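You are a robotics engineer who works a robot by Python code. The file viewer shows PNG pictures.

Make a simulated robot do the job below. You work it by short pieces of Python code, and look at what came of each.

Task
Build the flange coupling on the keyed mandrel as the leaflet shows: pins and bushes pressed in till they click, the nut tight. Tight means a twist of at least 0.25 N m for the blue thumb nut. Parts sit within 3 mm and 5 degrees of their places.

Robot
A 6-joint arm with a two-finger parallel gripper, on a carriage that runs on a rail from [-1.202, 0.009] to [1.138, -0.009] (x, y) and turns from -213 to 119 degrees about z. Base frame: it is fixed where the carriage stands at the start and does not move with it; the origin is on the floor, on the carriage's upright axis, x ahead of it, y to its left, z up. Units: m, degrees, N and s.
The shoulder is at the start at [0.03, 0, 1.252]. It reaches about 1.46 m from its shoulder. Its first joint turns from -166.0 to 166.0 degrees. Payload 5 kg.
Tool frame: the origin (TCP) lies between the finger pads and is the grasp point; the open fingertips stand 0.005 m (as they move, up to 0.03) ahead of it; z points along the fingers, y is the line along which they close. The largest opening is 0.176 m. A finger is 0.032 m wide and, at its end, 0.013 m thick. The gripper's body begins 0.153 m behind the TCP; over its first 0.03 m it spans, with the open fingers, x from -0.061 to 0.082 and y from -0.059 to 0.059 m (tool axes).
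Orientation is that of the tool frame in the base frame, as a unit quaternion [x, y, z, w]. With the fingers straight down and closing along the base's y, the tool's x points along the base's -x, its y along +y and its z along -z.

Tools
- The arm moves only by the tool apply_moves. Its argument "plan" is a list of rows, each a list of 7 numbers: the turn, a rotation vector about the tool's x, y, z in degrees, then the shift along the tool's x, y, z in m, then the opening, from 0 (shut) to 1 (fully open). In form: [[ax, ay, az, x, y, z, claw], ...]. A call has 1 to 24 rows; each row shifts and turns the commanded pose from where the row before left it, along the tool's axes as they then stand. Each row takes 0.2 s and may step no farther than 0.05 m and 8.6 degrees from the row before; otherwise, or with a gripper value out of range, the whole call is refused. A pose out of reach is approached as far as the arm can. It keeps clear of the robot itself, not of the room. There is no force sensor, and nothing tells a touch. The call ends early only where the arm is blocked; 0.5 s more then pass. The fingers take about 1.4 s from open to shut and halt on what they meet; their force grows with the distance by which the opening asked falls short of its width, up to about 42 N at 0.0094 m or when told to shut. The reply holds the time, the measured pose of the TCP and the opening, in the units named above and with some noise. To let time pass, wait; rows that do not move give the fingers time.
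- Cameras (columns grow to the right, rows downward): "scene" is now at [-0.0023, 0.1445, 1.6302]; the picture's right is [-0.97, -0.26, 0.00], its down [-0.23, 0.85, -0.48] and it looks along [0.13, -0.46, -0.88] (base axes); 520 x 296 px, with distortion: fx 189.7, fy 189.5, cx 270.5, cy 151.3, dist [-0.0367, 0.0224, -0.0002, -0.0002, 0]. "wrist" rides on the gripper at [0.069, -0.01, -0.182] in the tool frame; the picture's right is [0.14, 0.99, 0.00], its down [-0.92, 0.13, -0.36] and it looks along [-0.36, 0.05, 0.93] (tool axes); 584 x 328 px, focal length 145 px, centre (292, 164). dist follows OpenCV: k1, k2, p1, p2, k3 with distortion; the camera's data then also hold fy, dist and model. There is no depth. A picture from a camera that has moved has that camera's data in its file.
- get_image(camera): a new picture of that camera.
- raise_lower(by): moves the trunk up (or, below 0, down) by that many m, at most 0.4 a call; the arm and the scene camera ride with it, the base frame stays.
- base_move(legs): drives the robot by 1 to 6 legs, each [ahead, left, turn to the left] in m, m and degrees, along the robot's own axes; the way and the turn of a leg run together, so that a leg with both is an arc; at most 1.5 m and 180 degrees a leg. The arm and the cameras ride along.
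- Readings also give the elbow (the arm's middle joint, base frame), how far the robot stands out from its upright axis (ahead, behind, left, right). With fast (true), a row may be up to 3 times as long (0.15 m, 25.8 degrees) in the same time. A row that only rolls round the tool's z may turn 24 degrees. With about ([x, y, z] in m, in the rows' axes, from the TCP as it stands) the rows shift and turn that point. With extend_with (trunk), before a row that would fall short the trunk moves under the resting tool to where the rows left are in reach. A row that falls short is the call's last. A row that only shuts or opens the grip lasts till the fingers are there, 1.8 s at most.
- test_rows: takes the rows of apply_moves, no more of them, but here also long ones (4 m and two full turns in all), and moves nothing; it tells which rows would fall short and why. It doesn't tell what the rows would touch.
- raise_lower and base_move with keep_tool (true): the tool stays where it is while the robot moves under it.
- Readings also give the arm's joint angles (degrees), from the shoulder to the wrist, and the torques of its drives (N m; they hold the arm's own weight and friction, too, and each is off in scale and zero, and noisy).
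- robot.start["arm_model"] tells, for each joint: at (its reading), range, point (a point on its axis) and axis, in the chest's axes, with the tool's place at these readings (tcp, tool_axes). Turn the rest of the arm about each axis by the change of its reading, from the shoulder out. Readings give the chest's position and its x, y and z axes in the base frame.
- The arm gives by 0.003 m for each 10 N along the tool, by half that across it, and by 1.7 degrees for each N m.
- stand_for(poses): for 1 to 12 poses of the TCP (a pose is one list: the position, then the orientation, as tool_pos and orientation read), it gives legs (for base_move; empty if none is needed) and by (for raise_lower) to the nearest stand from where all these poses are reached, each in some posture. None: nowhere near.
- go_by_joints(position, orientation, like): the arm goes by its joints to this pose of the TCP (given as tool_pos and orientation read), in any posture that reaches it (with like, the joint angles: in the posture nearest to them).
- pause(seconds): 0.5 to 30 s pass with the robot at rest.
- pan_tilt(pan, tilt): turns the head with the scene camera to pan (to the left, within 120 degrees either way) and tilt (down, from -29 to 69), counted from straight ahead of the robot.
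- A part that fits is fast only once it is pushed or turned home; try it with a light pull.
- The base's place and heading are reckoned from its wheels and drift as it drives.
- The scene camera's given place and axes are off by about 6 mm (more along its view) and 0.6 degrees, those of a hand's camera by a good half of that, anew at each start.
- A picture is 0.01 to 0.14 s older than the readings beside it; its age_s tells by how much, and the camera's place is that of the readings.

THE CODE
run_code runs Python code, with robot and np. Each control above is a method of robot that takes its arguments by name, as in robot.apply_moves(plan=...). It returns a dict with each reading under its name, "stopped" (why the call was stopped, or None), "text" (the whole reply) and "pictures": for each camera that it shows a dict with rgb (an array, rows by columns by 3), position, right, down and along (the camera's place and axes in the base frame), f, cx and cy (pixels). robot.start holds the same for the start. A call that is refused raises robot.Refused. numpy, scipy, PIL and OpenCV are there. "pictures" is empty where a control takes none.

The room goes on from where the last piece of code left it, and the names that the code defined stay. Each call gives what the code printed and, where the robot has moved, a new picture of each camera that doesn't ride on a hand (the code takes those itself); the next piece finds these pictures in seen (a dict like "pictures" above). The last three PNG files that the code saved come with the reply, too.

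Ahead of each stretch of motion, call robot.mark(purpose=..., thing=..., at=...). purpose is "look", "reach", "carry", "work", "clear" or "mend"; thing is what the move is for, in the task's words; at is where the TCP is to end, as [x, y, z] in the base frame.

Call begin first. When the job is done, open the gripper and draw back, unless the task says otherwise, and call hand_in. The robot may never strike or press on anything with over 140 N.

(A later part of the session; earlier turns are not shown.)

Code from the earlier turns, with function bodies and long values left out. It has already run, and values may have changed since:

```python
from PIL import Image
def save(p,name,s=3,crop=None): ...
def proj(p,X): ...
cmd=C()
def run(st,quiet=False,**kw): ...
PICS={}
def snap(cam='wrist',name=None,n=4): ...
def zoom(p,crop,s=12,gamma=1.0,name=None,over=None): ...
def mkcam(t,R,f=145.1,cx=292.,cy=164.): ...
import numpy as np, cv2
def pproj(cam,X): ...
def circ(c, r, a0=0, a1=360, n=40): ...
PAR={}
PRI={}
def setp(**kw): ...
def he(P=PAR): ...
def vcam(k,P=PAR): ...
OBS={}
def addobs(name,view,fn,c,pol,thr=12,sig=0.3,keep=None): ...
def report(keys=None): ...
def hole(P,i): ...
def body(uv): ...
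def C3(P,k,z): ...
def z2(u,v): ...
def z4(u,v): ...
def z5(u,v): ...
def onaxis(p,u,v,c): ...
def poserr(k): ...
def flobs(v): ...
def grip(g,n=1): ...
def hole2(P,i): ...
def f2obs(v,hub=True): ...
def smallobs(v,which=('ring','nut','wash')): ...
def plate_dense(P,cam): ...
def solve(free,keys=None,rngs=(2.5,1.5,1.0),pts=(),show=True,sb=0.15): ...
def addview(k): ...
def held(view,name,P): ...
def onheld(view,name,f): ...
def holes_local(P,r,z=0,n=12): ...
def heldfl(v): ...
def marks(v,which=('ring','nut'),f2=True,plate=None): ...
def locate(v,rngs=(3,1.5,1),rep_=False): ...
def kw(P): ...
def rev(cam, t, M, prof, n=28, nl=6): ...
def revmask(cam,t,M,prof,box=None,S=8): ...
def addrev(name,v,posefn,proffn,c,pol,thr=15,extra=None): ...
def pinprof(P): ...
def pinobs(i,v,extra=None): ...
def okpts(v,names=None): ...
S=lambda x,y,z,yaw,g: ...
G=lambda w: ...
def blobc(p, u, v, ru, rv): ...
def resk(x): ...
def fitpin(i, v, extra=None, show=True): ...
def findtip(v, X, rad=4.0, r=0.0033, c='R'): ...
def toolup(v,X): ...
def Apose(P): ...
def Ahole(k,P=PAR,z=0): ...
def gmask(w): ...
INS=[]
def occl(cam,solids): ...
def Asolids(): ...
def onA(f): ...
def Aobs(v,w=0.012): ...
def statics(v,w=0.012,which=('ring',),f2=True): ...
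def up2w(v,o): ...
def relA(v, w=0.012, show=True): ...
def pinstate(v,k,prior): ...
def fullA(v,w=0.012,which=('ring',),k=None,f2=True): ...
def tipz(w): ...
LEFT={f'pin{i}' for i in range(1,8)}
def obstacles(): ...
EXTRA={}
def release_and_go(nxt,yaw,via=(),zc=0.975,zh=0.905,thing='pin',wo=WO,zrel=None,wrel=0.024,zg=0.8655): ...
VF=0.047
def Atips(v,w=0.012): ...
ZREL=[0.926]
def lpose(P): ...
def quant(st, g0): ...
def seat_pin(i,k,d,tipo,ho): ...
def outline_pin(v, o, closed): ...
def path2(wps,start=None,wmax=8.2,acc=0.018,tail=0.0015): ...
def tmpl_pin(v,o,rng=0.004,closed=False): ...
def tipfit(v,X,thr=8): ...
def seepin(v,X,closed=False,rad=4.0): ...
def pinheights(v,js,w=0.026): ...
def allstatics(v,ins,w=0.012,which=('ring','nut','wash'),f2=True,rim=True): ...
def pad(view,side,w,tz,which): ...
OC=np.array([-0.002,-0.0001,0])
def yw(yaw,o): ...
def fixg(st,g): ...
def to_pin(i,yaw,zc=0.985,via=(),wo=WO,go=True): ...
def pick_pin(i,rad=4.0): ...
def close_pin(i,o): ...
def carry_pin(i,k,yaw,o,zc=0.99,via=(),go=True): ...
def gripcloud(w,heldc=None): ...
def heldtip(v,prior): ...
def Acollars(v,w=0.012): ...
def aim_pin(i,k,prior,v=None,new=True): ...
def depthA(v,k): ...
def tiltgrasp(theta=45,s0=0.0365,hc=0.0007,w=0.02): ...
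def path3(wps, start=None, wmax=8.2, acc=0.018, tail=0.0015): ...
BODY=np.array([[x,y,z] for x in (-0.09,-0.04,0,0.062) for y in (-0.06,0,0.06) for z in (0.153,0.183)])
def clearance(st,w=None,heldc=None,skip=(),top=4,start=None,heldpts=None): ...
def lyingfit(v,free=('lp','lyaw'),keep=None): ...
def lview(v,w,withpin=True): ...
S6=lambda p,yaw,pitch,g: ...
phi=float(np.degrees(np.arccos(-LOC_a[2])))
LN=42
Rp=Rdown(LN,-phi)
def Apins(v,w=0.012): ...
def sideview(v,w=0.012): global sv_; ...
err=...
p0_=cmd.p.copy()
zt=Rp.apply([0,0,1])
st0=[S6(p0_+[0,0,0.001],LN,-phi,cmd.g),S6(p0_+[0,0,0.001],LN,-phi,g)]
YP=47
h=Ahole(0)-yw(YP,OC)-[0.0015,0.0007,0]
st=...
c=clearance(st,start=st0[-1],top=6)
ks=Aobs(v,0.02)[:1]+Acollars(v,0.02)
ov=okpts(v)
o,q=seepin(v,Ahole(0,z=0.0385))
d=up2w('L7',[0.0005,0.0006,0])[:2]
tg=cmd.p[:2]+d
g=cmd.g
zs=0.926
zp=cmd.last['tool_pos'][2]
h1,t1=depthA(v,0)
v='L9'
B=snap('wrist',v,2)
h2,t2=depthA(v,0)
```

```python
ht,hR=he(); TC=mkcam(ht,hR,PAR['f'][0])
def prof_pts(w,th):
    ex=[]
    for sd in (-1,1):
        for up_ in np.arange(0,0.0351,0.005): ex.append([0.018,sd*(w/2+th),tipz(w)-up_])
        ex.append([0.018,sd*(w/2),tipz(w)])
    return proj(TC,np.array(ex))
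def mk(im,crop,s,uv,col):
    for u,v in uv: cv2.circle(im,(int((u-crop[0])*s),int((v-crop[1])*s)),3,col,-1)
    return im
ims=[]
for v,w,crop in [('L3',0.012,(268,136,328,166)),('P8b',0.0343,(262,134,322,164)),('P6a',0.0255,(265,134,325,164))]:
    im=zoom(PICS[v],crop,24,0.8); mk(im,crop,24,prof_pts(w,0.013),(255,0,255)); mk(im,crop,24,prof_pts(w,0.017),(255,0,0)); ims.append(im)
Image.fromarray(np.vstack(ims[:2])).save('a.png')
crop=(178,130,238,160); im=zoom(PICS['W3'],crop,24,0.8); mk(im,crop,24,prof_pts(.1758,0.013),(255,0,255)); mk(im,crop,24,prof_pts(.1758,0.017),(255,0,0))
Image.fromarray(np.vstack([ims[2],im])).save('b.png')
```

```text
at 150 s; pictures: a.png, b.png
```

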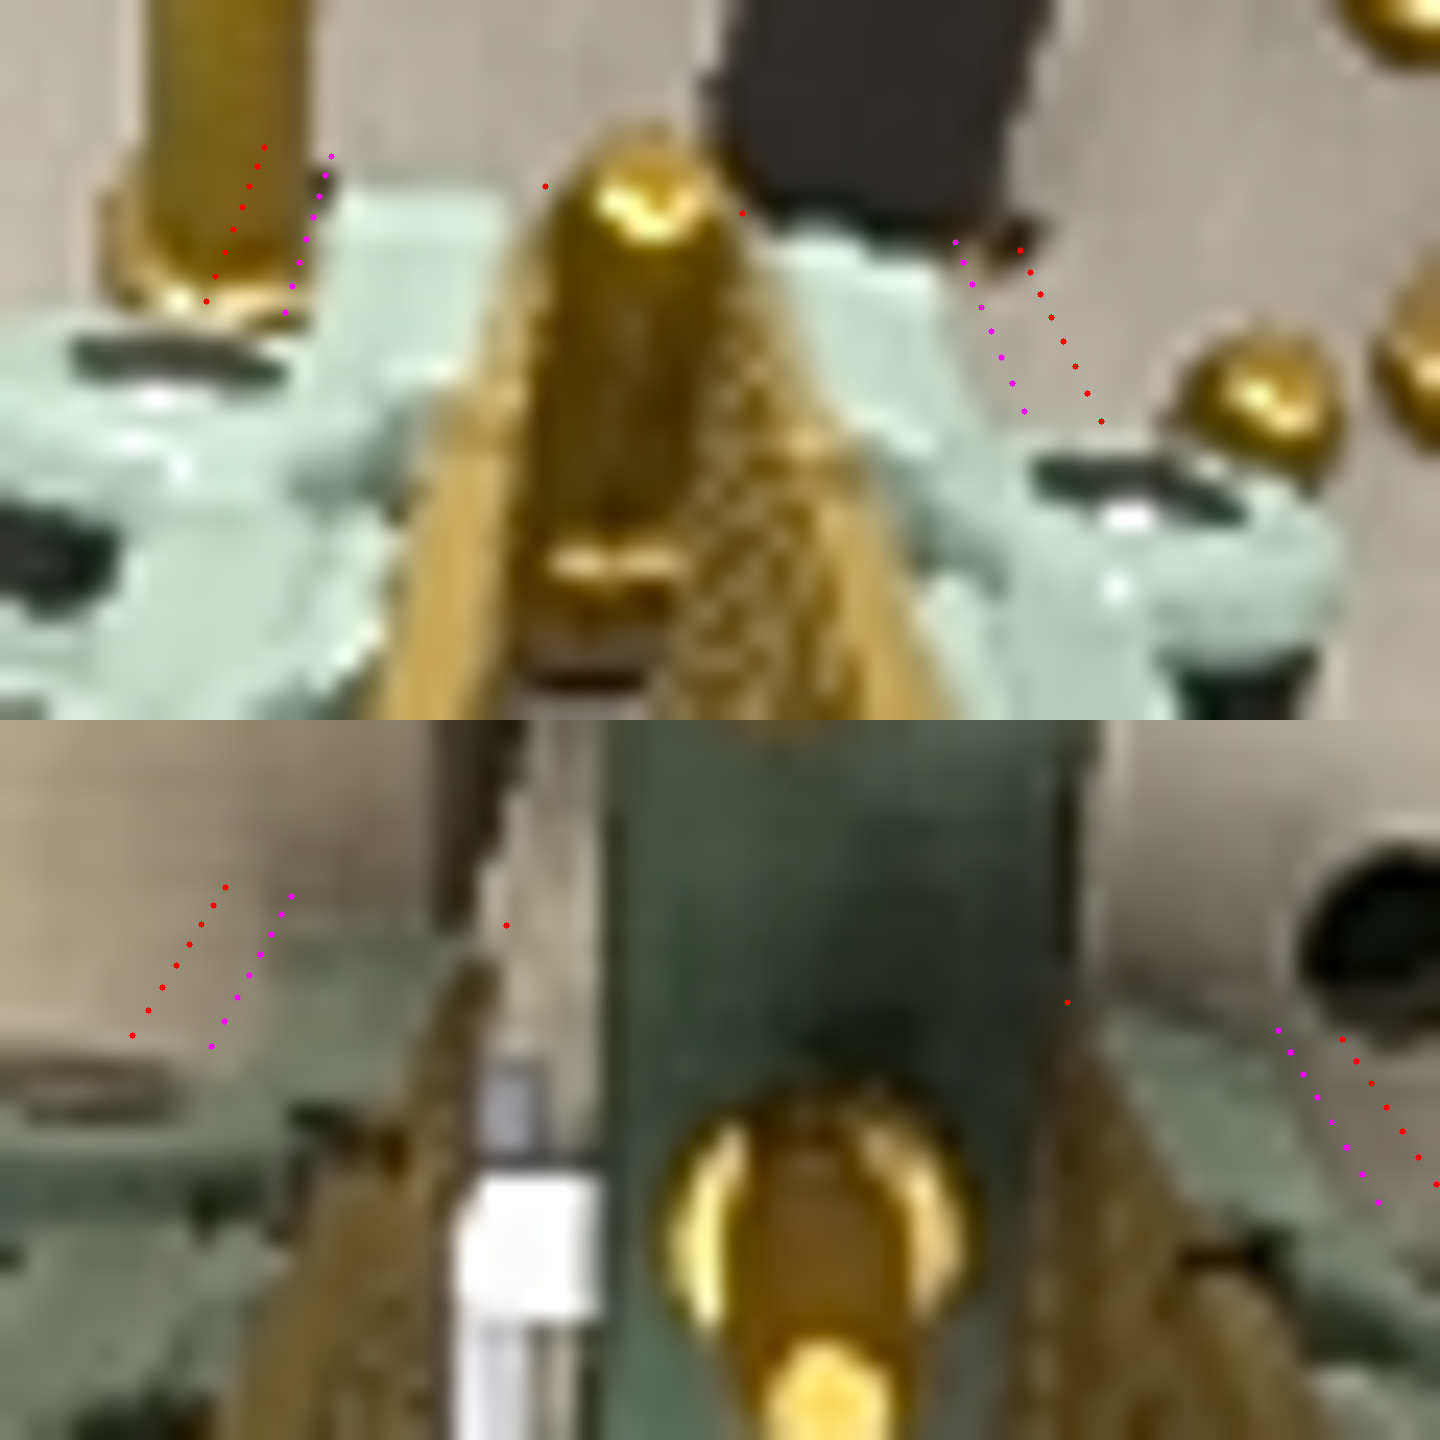

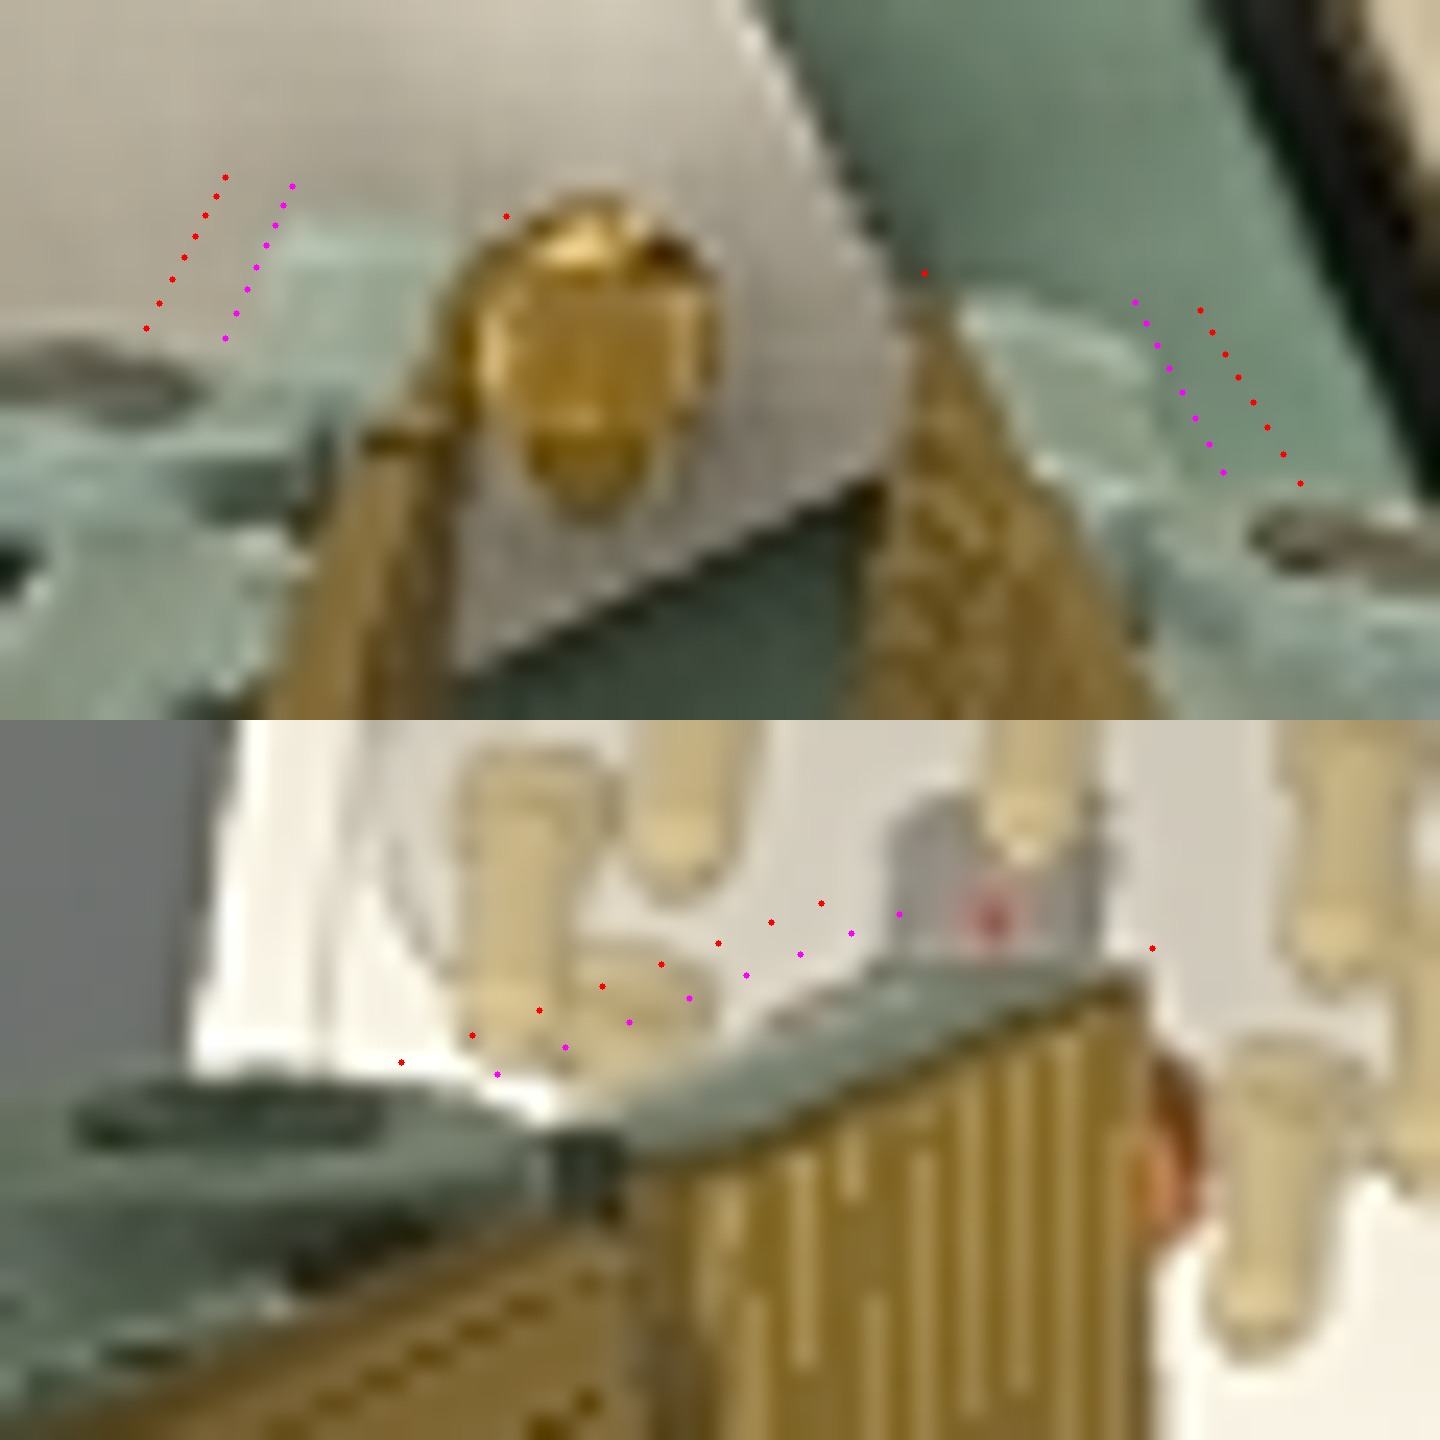

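```python
def gripcloud(w,heldc=None):
    tz=tipz(w); pts=[]
    for sd in (-1,1):
        for up_,th,hw in [(0,.013,.016),(.01,.013,.016),(.02,.013,.016),(.028,.014,.016),(.033,.022,.017),(.038,.028,.017),(.044,.030,.017),(.055,.03,.017),(.07,.03,.017),(.093,.033,.017)]:
            for xx in np.linspace(-hw,hw,9):
                for yy in np.linspace(0,th,4): pts.append([xx,sd*(w/2+yy),-(tz-up_)])
    if heldc:
        for r,z in heldc:
            for a in np.radians(np.arange(0,360,15)): pts.append([r*np.cos(a),r*np.sin(a),z])
    return np.array(pts)
OFF=np.array([0.0012,0.0002,0.0005])   # true minus aim at this stand
x,y=cmd.p[:2]; g=G(0.020); zrel=ZREL[0]-0.001
st0=[S(x,y,zrel,cmd.yaw,0),S(x,y,zrel,cmd.yaw,g)]; p=PAR['ring'][:2]-OFF[:2]
st=quant(path2([(x,y,0.985,cmd.yaw,g,0.025,0.018),(0.405,-0.49,0.985,38,G(0.035),VF,0.03),(*p,0.95,23,G(0.075),VF,0.03),(*p,0.885,23,G(0.075),0.03,0)],start=st0[-1]),g)
assert clearance(st,start=st0[-1],top=7)>0.001
robot.mark(purpose='clear',thing='pin',at=[float(x),float(y),0.985]); run(st0,quiet=True)
robot.mark(purpose='reach',thing='orange ring',at=[float(p[0]),float(p[1]),0.8516]); run(st)
v='R0'; B=snap('wrist',v,4); addview(v); save(B,'a.png',3)
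def ringfit(v,w):
    smallobs(v,('ring',)); ks=[('ringo',v),('ringi',v)]; gm=gmask(w); old=PAR['ring'].copy(); PRI['ring']=(old.copy(),np.array([0.01,0.01,0.0003]))
    solve(['ring'],ks,(3,1.5,1),show=False); report(ks); X=PAR['ring'].copy(); PAR['ring']=old; PRI.pop('ring')
    for k in ks: OBS.pop(k)
    print('ring in tool mm',toolup(v,X)*1000,'seen-old',(X-old)*1000); return X
X=ringfit(v,0.075)
```

```text
11 rows; clearance mm [('inc0', 1.7, 0), ('in0', 3.3, 0), ('inc7', 5.7, 0), ('flange', 6.7, 0), ('in1', 6.8, 0), ('inc1', 7.3, 0), ('in7', 8.3, 0)]
t 152.9 pos [0.343, -0.5733, 0.8845] err mm [-1.7  0.8 -0.5] rot err [-0.11 -0.02 -0.04] w 0.0743 q [39.9, 46.6, 0.0, 80.6, -0.2, 52.8, -62.4] tq [0.26, -91.24, -0.27, -22.64, 0.13, -0.99, 0.25] chest 1.0523
('ringo', 'R0') 40 / 40 mean 0.15 rms 0.26
('ringi', 'R0') 20 / 20 mean -0.02 rms 0.12
ring in tool mm [  0.9231  -0.4936 -59.2753] seen-old [-0.9814  0.1758 -0.0381]
at 153 s; pictures: scene, a.png
```

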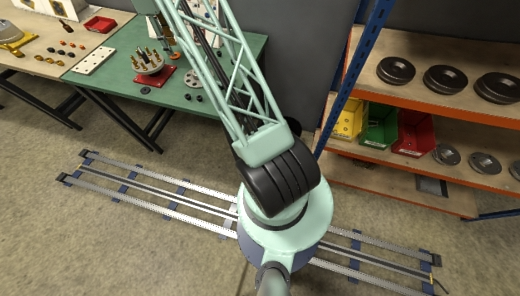

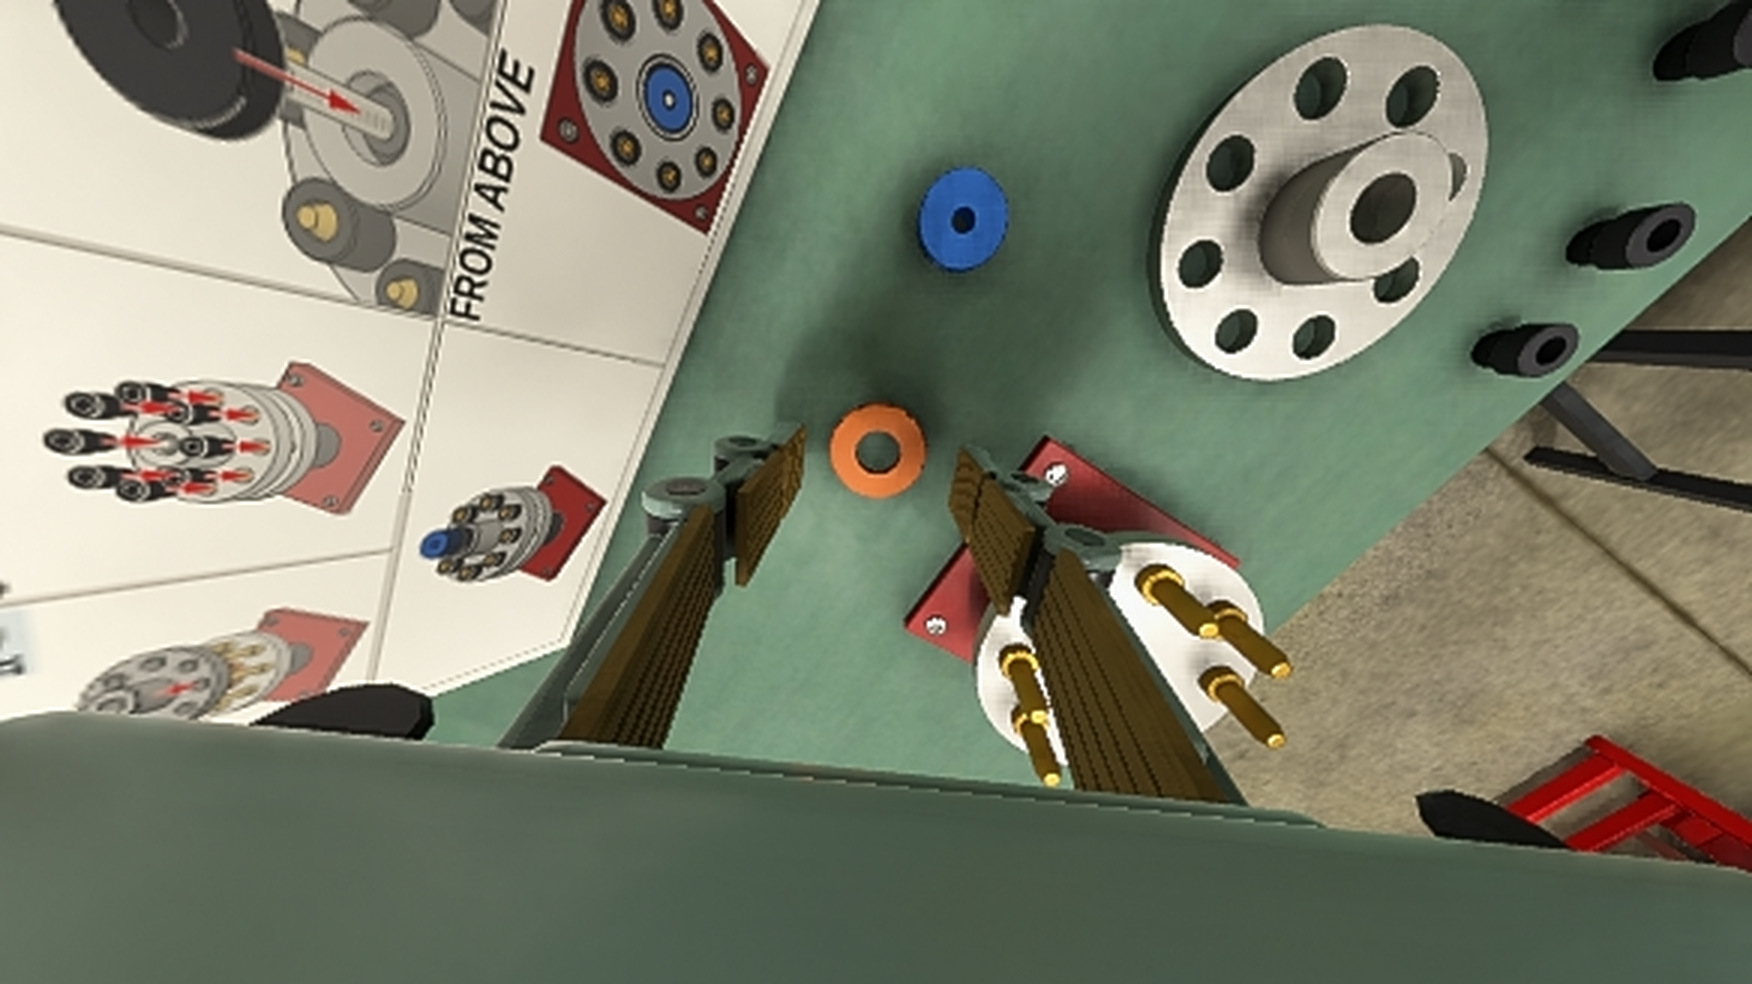

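```python
import inspect
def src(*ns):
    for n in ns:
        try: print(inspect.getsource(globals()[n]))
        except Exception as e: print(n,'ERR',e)
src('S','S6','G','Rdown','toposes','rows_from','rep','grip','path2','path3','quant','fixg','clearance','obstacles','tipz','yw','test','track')
print(cmd.p,cmd.yaw,cmd.pitch,cmd.g,EXTRA,INS,LEFT)
```

```text
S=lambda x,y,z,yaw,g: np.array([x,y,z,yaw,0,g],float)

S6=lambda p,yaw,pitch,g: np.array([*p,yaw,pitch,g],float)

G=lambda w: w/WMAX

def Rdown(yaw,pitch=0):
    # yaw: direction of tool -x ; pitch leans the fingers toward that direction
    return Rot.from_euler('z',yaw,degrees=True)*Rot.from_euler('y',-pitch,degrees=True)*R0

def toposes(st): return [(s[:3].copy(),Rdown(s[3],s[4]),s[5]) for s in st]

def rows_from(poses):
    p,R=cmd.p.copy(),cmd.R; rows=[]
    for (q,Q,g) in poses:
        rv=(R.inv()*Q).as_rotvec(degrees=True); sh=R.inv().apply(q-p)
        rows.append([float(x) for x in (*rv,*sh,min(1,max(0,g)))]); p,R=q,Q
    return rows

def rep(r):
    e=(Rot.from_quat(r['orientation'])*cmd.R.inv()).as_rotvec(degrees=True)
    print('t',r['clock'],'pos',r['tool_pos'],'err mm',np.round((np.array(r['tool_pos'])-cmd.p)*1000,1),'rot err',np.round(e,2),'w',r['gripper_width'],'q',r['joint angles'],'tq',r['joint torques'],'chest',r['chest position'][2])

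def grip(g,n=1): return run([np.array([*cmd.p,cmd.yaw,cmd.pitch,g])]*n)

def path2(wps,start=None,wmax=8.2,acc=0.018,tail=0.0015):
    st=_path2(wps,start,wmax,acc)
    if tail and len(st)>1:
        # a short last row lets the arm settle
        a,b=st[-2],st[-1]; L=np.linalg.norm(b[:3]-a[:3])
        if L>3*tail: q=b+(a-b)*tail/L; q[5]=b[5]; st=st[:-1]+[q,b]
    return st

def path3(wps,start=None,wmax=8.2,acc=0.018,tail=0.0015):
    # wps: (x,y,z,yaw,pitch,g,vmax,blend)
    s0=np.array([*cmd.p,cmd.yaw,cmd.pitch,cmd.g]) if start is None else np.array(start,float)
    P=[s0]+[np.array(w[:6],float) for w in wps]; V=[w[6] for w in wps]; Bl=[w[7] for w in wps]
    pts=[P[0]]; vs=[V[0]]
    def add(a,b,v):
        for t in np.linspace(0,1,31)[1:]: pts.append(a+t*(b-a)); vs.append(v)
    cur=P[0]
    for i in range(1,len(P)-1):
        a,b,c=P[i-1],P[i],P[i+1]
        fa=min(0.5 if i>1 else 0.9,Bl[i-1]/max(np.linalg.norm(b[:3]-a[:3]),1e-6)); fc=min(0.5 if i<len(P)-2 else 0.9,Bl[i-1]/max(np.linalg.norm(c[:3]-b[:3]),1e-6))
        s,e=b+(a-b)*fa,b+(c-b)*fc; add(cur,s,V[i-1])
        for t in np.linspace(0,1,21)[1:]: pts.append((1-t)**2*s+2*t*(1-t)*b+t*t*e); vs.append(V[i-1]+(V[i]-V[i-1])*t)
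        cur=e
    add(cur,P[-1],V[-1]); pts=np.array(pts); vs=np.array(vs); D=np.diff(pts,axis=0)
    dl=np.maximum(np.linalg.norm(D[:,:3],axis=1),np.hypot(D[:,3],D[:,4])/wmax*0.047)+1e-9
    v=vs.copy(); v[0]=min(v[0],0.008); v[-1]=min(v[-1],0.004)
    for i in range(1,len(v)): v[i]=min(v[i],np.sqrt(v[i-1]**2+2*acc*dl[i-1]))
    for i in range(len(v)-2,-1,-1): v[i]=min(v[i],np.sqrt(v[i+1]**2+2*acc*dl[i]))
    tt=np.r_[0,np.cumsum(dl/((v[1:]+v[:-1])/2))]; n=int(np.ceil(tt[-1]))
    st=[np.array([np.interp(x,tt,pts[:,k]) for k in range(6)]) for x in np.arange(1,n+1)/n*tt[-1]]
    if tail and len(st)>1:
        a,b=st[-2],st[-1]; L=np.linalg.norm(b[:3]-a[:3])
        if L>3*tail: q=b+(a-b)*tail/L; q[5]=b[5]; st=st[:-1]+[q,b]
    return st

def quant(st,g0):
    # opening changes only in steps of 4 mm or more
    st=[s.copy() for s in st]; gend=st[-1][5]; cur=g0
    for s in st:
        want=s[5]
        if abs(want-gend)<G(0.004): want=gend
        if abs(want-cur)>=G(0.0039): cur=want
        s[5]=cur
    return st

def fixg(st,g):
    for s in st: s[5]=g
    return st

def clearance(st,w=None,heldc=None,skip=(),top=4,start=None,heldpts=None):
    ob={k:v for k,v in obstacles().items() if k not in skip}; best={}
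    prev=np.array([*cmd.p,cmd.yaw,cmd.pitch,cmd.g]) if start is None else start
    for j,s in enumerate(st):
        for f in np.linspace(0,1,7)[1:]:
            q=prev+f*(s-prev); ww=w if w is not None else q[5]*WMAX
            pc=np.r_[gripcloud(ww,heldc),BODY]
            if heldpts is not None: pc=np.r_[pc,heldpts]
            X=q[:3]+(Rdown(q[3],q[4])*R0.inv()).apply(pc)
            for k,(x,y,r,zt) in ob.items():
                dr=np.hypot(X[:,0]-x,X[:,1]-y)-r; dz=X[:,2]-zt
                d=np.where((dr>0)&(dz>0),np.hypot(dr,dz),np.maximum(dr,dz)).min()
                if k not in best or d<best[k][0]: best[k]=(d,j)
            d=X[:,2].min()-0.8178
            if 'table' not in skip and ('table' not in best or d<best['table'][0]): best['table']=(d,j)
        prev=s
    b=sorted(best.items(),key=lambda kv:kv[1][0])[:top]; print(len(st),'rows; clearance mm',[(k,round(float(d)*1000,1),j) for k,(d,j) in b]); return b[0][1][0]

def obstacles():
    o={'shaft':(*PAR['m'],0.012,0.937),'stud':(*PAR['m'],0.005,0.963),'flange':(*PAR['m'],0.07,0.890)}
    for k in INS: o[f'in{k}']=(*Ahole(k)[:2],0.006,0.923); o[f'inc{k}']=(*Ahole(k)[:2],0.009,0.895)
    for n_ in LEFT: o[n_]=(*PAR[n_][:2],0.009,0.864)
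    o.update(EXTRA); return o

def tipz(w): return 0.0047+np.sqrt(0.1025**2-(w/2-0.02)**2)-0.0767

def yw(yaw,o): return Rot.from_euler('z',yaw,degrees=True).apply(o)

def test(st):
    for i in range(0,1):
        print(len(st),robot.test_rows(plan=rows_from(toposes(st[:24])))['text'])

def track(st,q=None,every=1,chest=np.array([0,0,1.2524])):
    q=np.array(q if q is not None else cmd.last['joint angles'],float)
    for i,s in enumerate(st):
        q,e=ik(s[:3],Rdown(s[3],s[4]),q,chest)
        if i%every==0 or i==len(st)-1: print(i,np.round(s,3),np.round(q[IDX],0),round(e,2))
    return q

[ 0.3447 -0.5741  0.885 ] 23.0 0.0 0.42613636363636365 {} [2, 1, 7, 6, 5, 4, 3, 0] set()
at 153 s; pictures: none, as the robot has not moved
```

```python
save(PICS['R0'],'a.png',2.5)
p=snap('scene','S_r',4); save(p,'b.png',3)
print(cmd.last['tool_pos'],cmd.last['joint angles'], PAR['m'],PAR['A'],PAR['Ayaw'],PAR['ring'])
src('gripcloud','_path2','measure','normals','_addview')
print(BODY.shape, VF)
```

```text
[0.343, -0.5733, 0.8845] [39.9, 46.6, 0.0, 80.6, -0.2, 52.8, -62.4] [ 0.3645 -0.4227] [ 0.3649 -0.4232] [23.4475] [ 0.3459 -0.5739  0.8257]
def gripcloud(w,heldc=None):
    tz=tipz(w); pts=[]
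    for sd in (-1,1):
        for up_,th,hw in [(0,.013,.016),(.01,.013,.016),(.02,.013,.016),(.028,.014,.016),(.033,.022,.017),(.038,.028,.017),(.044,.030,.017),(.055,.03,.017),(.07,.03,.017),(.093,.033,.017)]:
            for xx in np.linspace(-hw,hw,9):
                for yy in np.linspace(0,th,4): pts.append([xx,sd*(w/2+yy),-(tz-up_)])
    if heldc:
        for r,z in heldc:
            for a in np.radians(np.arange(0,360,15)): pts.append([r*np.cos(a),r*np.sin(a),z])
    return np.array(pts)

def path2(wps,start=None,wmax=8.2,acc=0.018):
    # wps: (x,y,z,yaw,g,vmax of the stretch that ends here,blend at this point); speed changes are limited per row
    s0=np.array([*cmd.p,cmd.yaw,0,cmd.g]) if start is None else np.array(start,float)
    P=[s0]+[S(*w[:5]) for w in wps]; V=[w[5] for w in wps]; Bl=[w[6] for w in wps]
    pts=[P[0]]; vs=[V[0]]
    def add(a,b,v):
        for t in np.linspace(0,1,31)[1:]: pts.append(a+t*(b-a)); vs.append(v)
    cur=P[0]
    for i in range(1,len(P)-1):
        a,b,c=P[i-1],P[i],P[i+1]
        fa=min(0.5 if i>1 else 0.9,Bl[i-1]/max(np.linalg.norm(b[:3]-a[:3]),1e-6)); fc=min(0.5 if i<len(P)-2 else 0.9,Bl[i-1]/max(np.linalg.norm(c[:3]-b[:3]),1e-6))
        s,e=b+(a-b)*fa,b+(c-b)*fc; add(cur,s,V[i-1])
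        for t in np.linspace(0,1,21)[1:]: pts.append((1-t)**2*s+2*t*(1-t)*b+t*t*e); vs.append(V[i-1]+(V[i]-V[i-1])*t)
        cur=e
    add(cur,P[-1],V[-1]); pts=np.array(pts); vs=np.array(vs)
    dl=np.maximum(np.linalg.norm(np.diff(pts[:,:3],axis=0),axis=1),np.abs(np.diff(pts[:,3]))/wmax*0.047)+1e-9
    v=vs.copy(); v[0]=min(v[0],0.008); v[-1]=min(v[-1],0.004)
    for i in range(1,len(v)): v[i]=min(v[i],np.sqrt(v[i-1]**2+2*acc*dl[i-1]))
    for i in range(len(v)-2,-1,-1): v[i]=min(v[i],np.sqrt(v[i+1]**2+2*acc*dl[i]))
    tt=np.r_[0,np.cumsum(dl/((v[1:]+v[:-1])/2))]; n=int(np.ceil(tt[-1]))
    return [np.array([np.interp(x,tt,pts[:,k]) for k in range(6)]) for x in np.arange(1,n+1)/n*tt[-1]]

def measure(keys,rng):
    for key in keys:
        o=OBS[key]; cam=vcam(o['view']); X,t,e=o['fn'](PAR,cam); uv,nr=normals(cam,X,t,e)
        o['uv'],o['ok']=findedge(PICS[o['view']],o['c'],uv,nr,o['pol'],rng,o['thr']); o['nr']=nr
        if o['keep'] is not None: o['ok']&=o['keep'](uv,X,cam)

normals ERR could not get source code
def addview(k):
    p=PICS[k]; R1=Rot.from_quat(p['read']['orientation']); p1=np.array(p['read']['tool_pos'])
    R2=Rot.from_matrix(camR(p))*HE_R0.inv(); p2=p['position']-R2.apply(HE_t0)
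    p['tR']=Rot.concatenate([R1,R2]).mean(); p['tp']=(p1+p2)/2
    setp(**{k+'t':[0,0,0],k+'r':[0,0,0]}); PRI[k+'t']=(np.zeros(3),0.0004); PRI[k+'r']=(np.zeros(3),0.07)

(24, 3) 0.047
at 153 s; pictures: a.png, b.png
```

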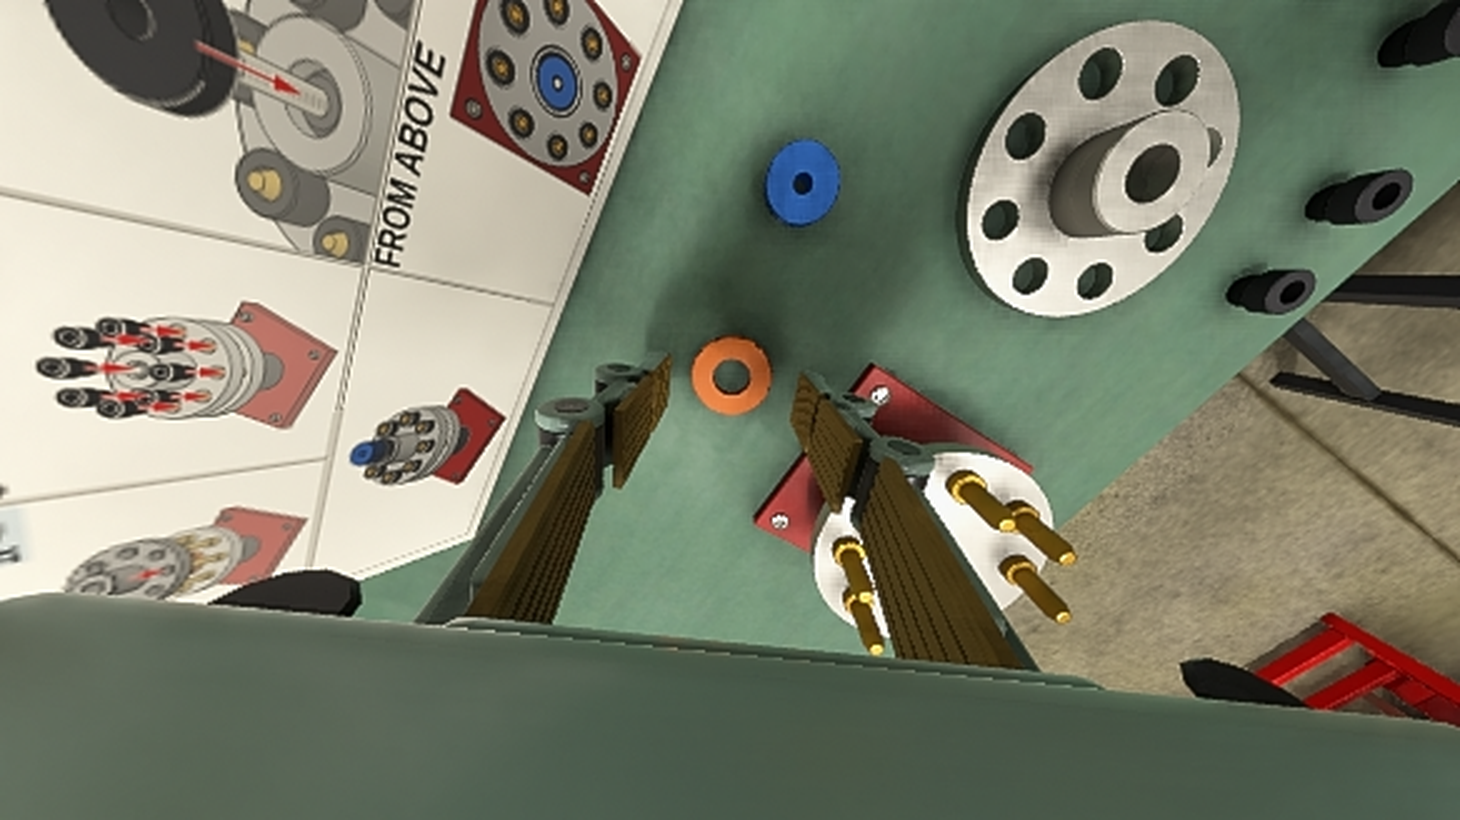

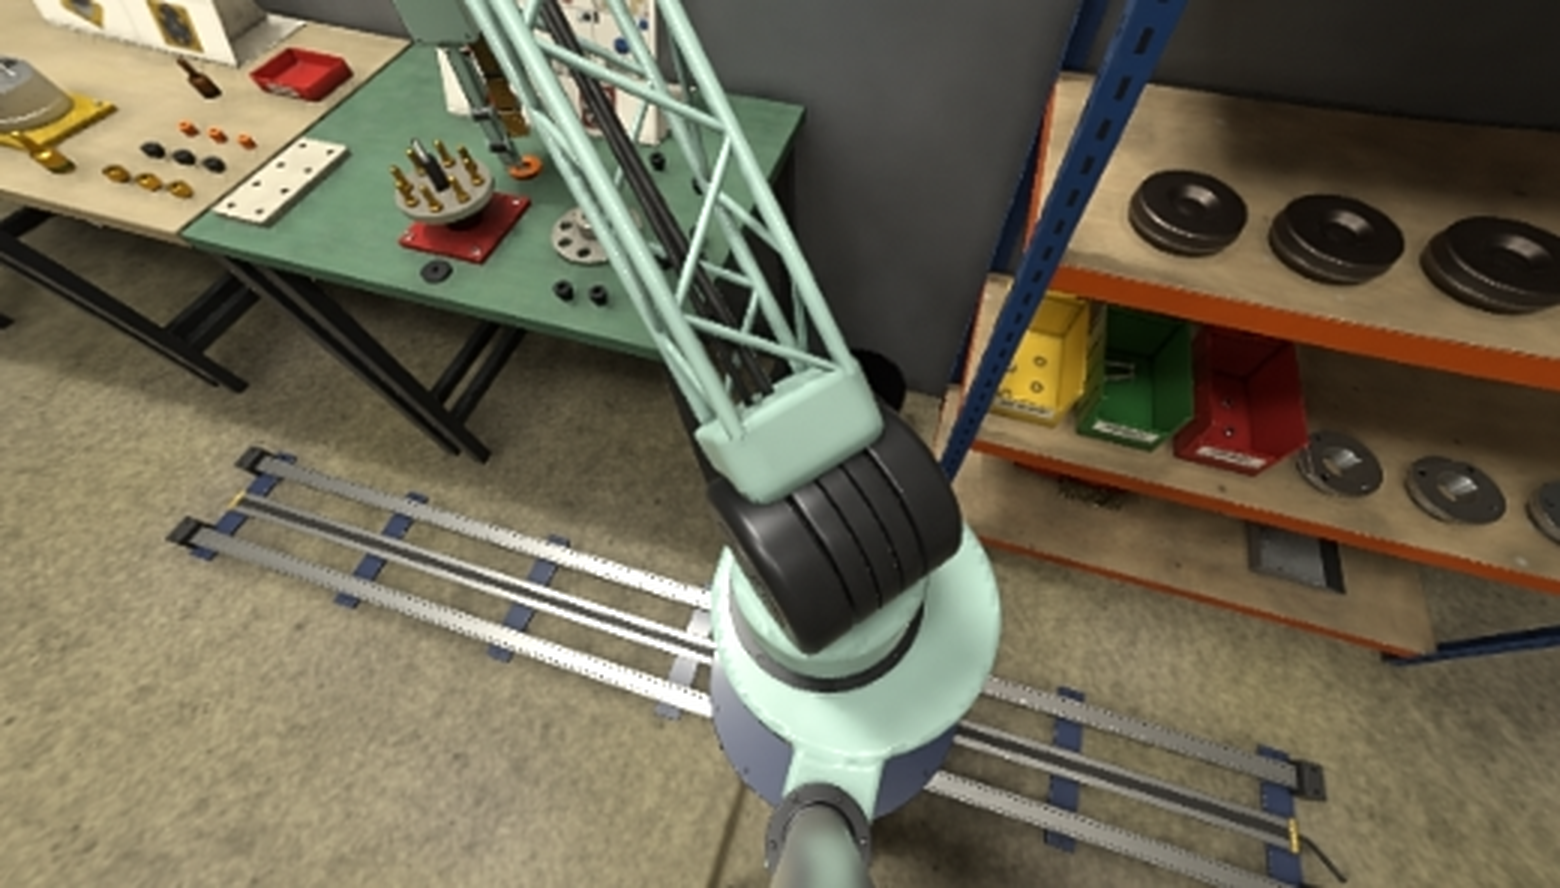

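```python
o=up2w('R0',[0.0009,-0.0005,0]); tgt=cmd.p+o; tgt[2]=0.8514
robot.mark(purpose='reach',thing='orange ring',at=[float(x) for x in tgt])
st=path2([(tgt[0],tgt[1],0.868,23,G(0.064),0.02,0.004),(tgt[0],tgt[1],tgt[2],23,G(0.064),0.012,0)])
st=quant(st,cmd.g); clearance(st)
r=run(st)
snap('wrist','R1',4); addview('R1'); Xr=ringfit('R1',0.064)
zoom(PICS['R1'],(230,100,360,200),8,0.8,'a.png')
```

```text
4 rows; clearance mm [('table', 3.8, 3), ('flange', 20.0, 0), ('inc5', 27.5, 0), ('in5', 30.3, 0)]
t 154.1 pos [0.3454, -0.5741, 0.8518] err mm [-0.3  0.1  0.4] rot err [-0.25  0.07 -0.04] w 0.0638 q [39.8, 48.4, 0.0, 81.3, -0.3, 50.2, -62.3] tq [0.25, -90.79, 0.85, -21.65, 0.48, -0.91, 0.22] chest 1.0523
('ringo', 'R1') 40 / 40 mean 0.05 rms 0.23
('ringi', 'R1') 20 / 20 mean -0.05 rms 0.11
ring in tool mm [ -0.33     0.3901 -25.9972] seen-old [-1.4129  0.2065 -0.0098]
at 154 s; pictures: scene, a.png
```

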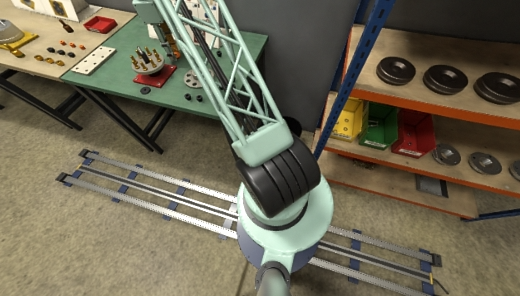

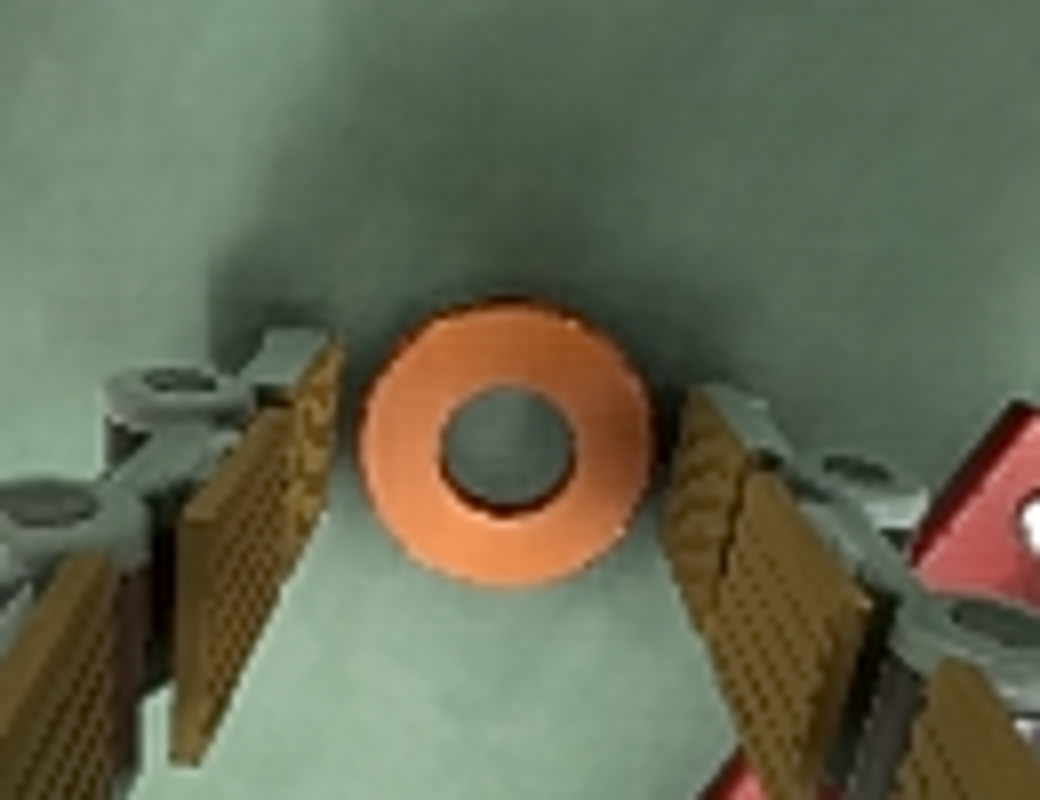

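```python
r=grip(G(0.047))
snap('wrist','R2',4); addview('R2'); Xr=ringfit('R2',0.054)
zoom(PICS['R2'],(230,100,360,200),8,0.8,'a.png')
```

```text
t 154.8 pos [0.3455, -0.574, 0.8519] err mm [-0.2  0.2  0.5] rot err [-0.25  0.07 -0.04] w 0.0528 q [39.8, 48.3, 0.0, 81.4, -0.3, 50.2, -62.3] tq [0.19, -90.37, 0.56, -23.53, 0.23, -1.1, 0.38] chest 1.0523
('ringo', 'R2') 35 / 40 mean 0.02 rms 0.28
('ringi', 'R2') 20 / 20 mean -0.13 rms 0.20
ring in tool mm [ -0.3405   0.1113 -26.0405] seen-old [-1.2618 -0.0264 -0.0055]
at 155 s; pictures: scene, a.png
```

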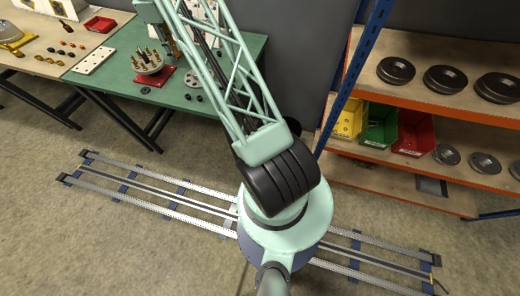

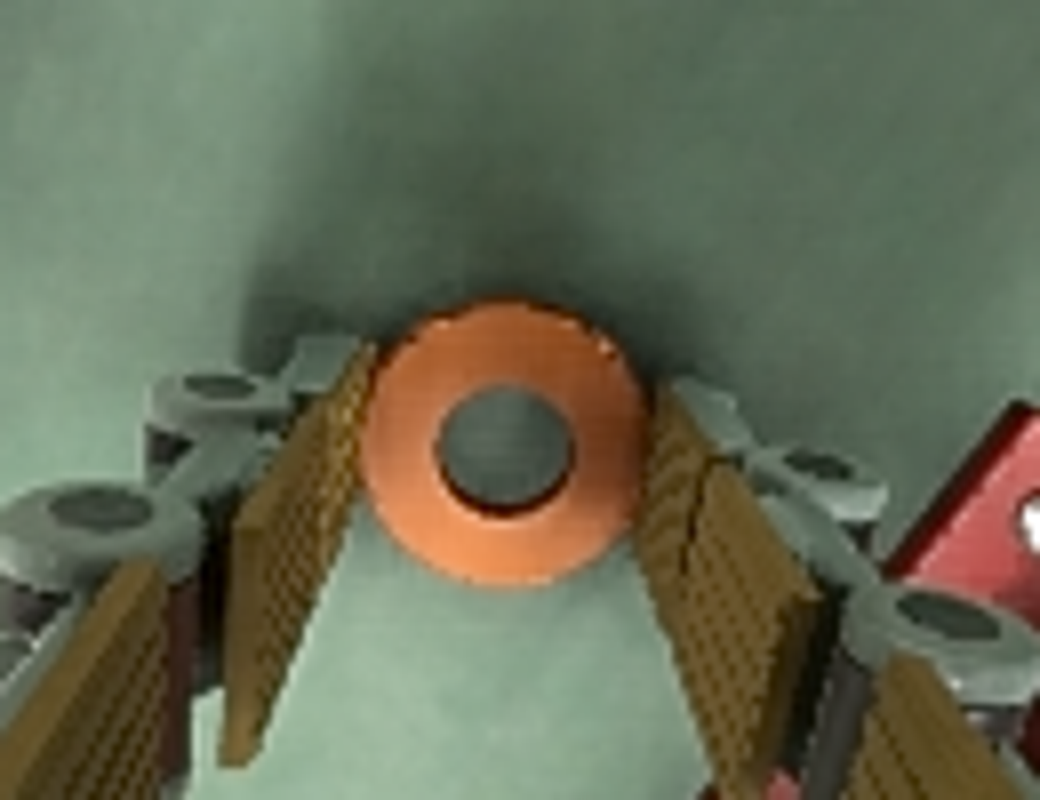

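```python
g=cmd.g; mm_=np.array([0.3647,-0.4229]); aim=mm_-OFF[:2]-yw(23,[-0.0003,0.0001,0])[:2]
robot.mark(purpose='carry',thing='orange ring',at=[float(aim[0]),float(aim[1]),0.929])
st=path2([(cmd.p[0],cmd.p[1],0.93,23,g,0.035,0.03),(cmd.p[0]+0.005,cmd.p[1]+0.045,1.016,23,g,0.04,0.04),(aim[0],aim[1],1.016,23,g,0.04,0.013),(aim[0],aim[1],0.98,23,g,0.012,0)])
st=fixg(st,g)
hp=np.array([[r_*np.cos(a),r_*np.sin(a),z_] for r_ in (0.0127,0.02,0.027) for z_ in (-0.026,-0.034) for a in np.radians(np.arange(0,360,15))])
clearance(st,w=0.054,heldpts=hp)
for s in st: print(np.round(s,4))
```

```text
12 rows; clearance mm [('table', 2.3, 0), ('stud', 6.9, 9), ('shaft', 9.0, 11), ('flange', 25.7, 0)]
[ 0.3457 -0.5742  0.8673 23.      0.      0.267 ]
[ 0.3457 -0.5742  0.8982 23.      0.      0.267 ]
[ 0.3462 -0.5698  0.9326 23.      0.      0.267 ]
[ 0.3478 -0.5549  0.9669 23.      0.      0.267 ]
[ 0.3501 -0.5344  0.9989 23.      0.      0.267 ]
[ 0.3542 -0.5007  1.0152 23.      0.      0.267 ]
[ 0.3589 -0.4627  1.016  23.      0.      0.267 ]
[ 0.3629 -0.4302  1.0151 23.      0.      0.267 ]
[ 0.3638 -0.4231  1.0012 23.      0.      0.267 ]
[ 0.3638 -0.4231  0.9897 23.      0.      0.267 ]
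[ 0.3638 -0.4231  0.9815 23.      0.      0.267 ]
[ 0.3638 -0.4231  0.98   23.      0.      0.267 ]
at 155 s; pictures: none, as the robot has not moved
```

```python
r=run(st)
snap('wrist','R3',6); addview('R3')
zoom(PICS['R3'],(210,80,380,230),6,0.8,'a.png')
```

```text
t 157.6 pos [0.3651, -0.4238, 0.9814] err mm [ 1.3 -0.7  1.4] rot err [-0.22 -0.05 -0.04] w 0.0528 q [31.0, 36.6, 0.0, 88.5, -0.2, 54.8, -53.5] tq [0.72, -79.0, 0.62, -22.32, 0.26, -0.96, 0.23] chest 1.0523
at 158 s; pictures: scene, a.png
```

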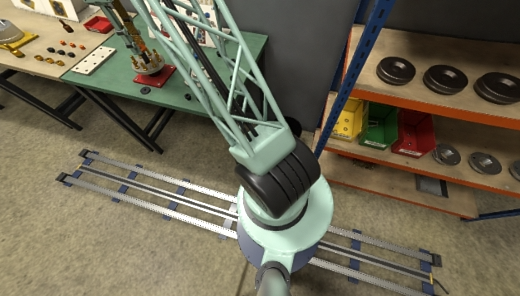

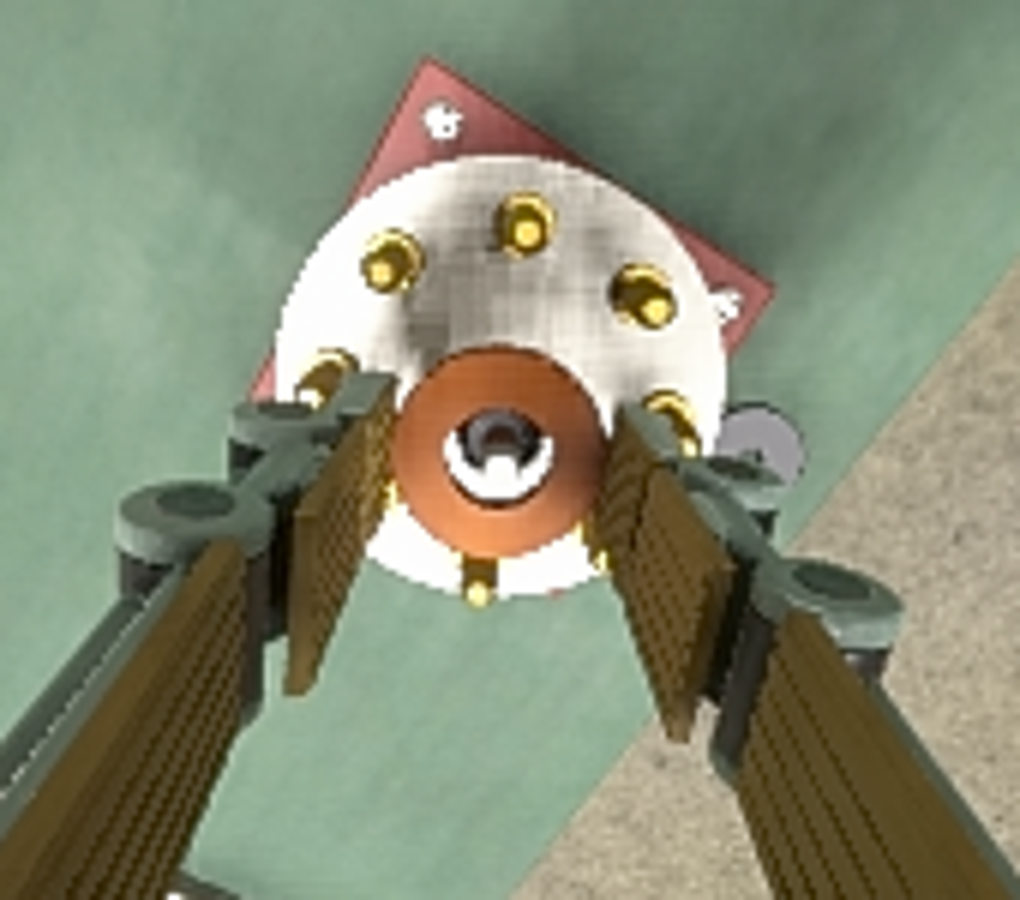

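```python
sv_=INS[:]
def dropobs(v):
    for k in [k for k in OBS if k[1]==v]: OBS.pop(k)
def heldring(v,z0=-0.026):
    n=v+'H'; setp(**{n+'p':[0,0,z0],n+'tilt':[0,0],n+'yaw':0}); PRI[n+'p']=(np.array([0,0,z0]),np.array([0.005,0.002,0.002])); PRI[n+'tilt']=(np.zeros(2),np.array([0.5,5]))
    addobs('Ho',v,onheld(v,n,lambda P:circ([0,0,0],P['rring'][0],n=48)),'B',1,15,keep=lambda uv,X,cam:np.abs(toolup(v,X)[:,1])<0.022)
    addobs('Hi',v,onheld(v,n,lambda P:circ([0,0,0],P['rringi'][0],n=24)),'R',1,15)
    ks=[('Ho',v),('Hi',v)]; solve([n+'p',n+'tilt'],ks); report(ks); return ks
v='R3'; ks=heldring(v)
ov=[pproj(vcam(v),OBS[k]['fn'](PAR,vcam(v))[0])[OBS[k]['ok']] for k in ks]; dropobs(v)
ringm=lambda uv,cam:occl(cam,[(held(v,v+'H',PAR)[0],[(0.028,-0.008),(0.028,0)])])(uv)
allstatics(v,sv_,0.054,('nut',),True,True); ks2=Acollars(v,0.054)
for k in [k for k in OBS if k[1]==v]:
    kp=OBS[k]['keep']; OBS[k]['keep']=lambda uv,X,cam,kp=kp:kp(uv,X,cam)&~ringm(uv,cam)
PRI[v+'t']=(np.zeros(3),0.002); locate(v,rep_=True)
t,R=held(v,v+'H',PAR); print('ring top',t,'off axis mm',(t[:2]-mm_)*1000)
zoom(PICS[v],(210,80,380,230),6,0.8,'a.png',ov+okpts(v)+[pproj(vcam(v),circ([*PAR['m'],0.9625],0.005)[0]),pproj(vcam(v),circ([*PAR['m'],0.935],0.012)[0])])
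zoom(PICS[v],(272,135,316,179),22,0.8,'b.png',ov+[pproj(vcam(v),circ([*PAR['m'],0.9625],0.005)[0]),pproj(vcam(v),circ([*PAR['m'],0.935],0.012)[0])])
```

```text
R3Hp [-0.00123, -0.00028, -0.02423] +- [0.00047, 0.0002, 0.00155]
R3Htilt [0.02049, -0.21918] +- [0.48367, 2.08329]
('Ho', 'R3') 27 / 48 mean -0.09 rms 0.38
('Hi', 'R3') 19 / 24 mean -0.17 rms 0.37
R3t [0.00088, -3e-05, -0.00012] +- [0.00016, 0.00015, 0.0003]
R3r [0.12713, 0.15813, 0.04656] +- [0.0531, 0.06272, 0.0232]
('f2rim', 'R3') 39 / 60 mean -0.09 rms 0.16
('f2holes', 'R3') 80 / 112 mean -0.00 rms 0.15
('f2bore', 'R3') 20 / 20 mean 0.02 rms 0.16
('nuto', 'R3') 39 / 40 mean -0.16 rms 0.27
('plate', 'R3') 49 / 160 mean 0.15 rms 0.20
('Arim', 'R3') 61 / 120 mean -0.16 rms 0.26
('Ac2', 'R3') 0 / 124 mean 0.00 rms 0.00
('Ac1', 'R3') 0 / 124 mean 0.00 rms 0.00
('Ac7', 'R3') 0 / 124 mean 0.00 rms 0.00
('Ac6', 'R3') 12 / 124 mean 0.00 rms 0.19
('Ac5', 'R3') 27 / 124 mean -0.12 rms 0.34
('Ac4', 'R3') 39 / 124 mean -0.07 rms 0.42
('Ac3', 'R3') 21 / 124 mean -0.02 rms 0.36
('Ac0', 'R3') 0 / 124 mean 0.00 rms 0.00
R3 tool [ 0.3652 -0.4236  0.9807] -cmd mm [ 1.35 -0.57  0.7 ] rot [-0.13  0.17  0.02]
ring top [ 0.3641 -0.4244  0.9565] off axis mm [-0.6283 -1.5388]
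at 158 s; pictures: a.png, b.png
```

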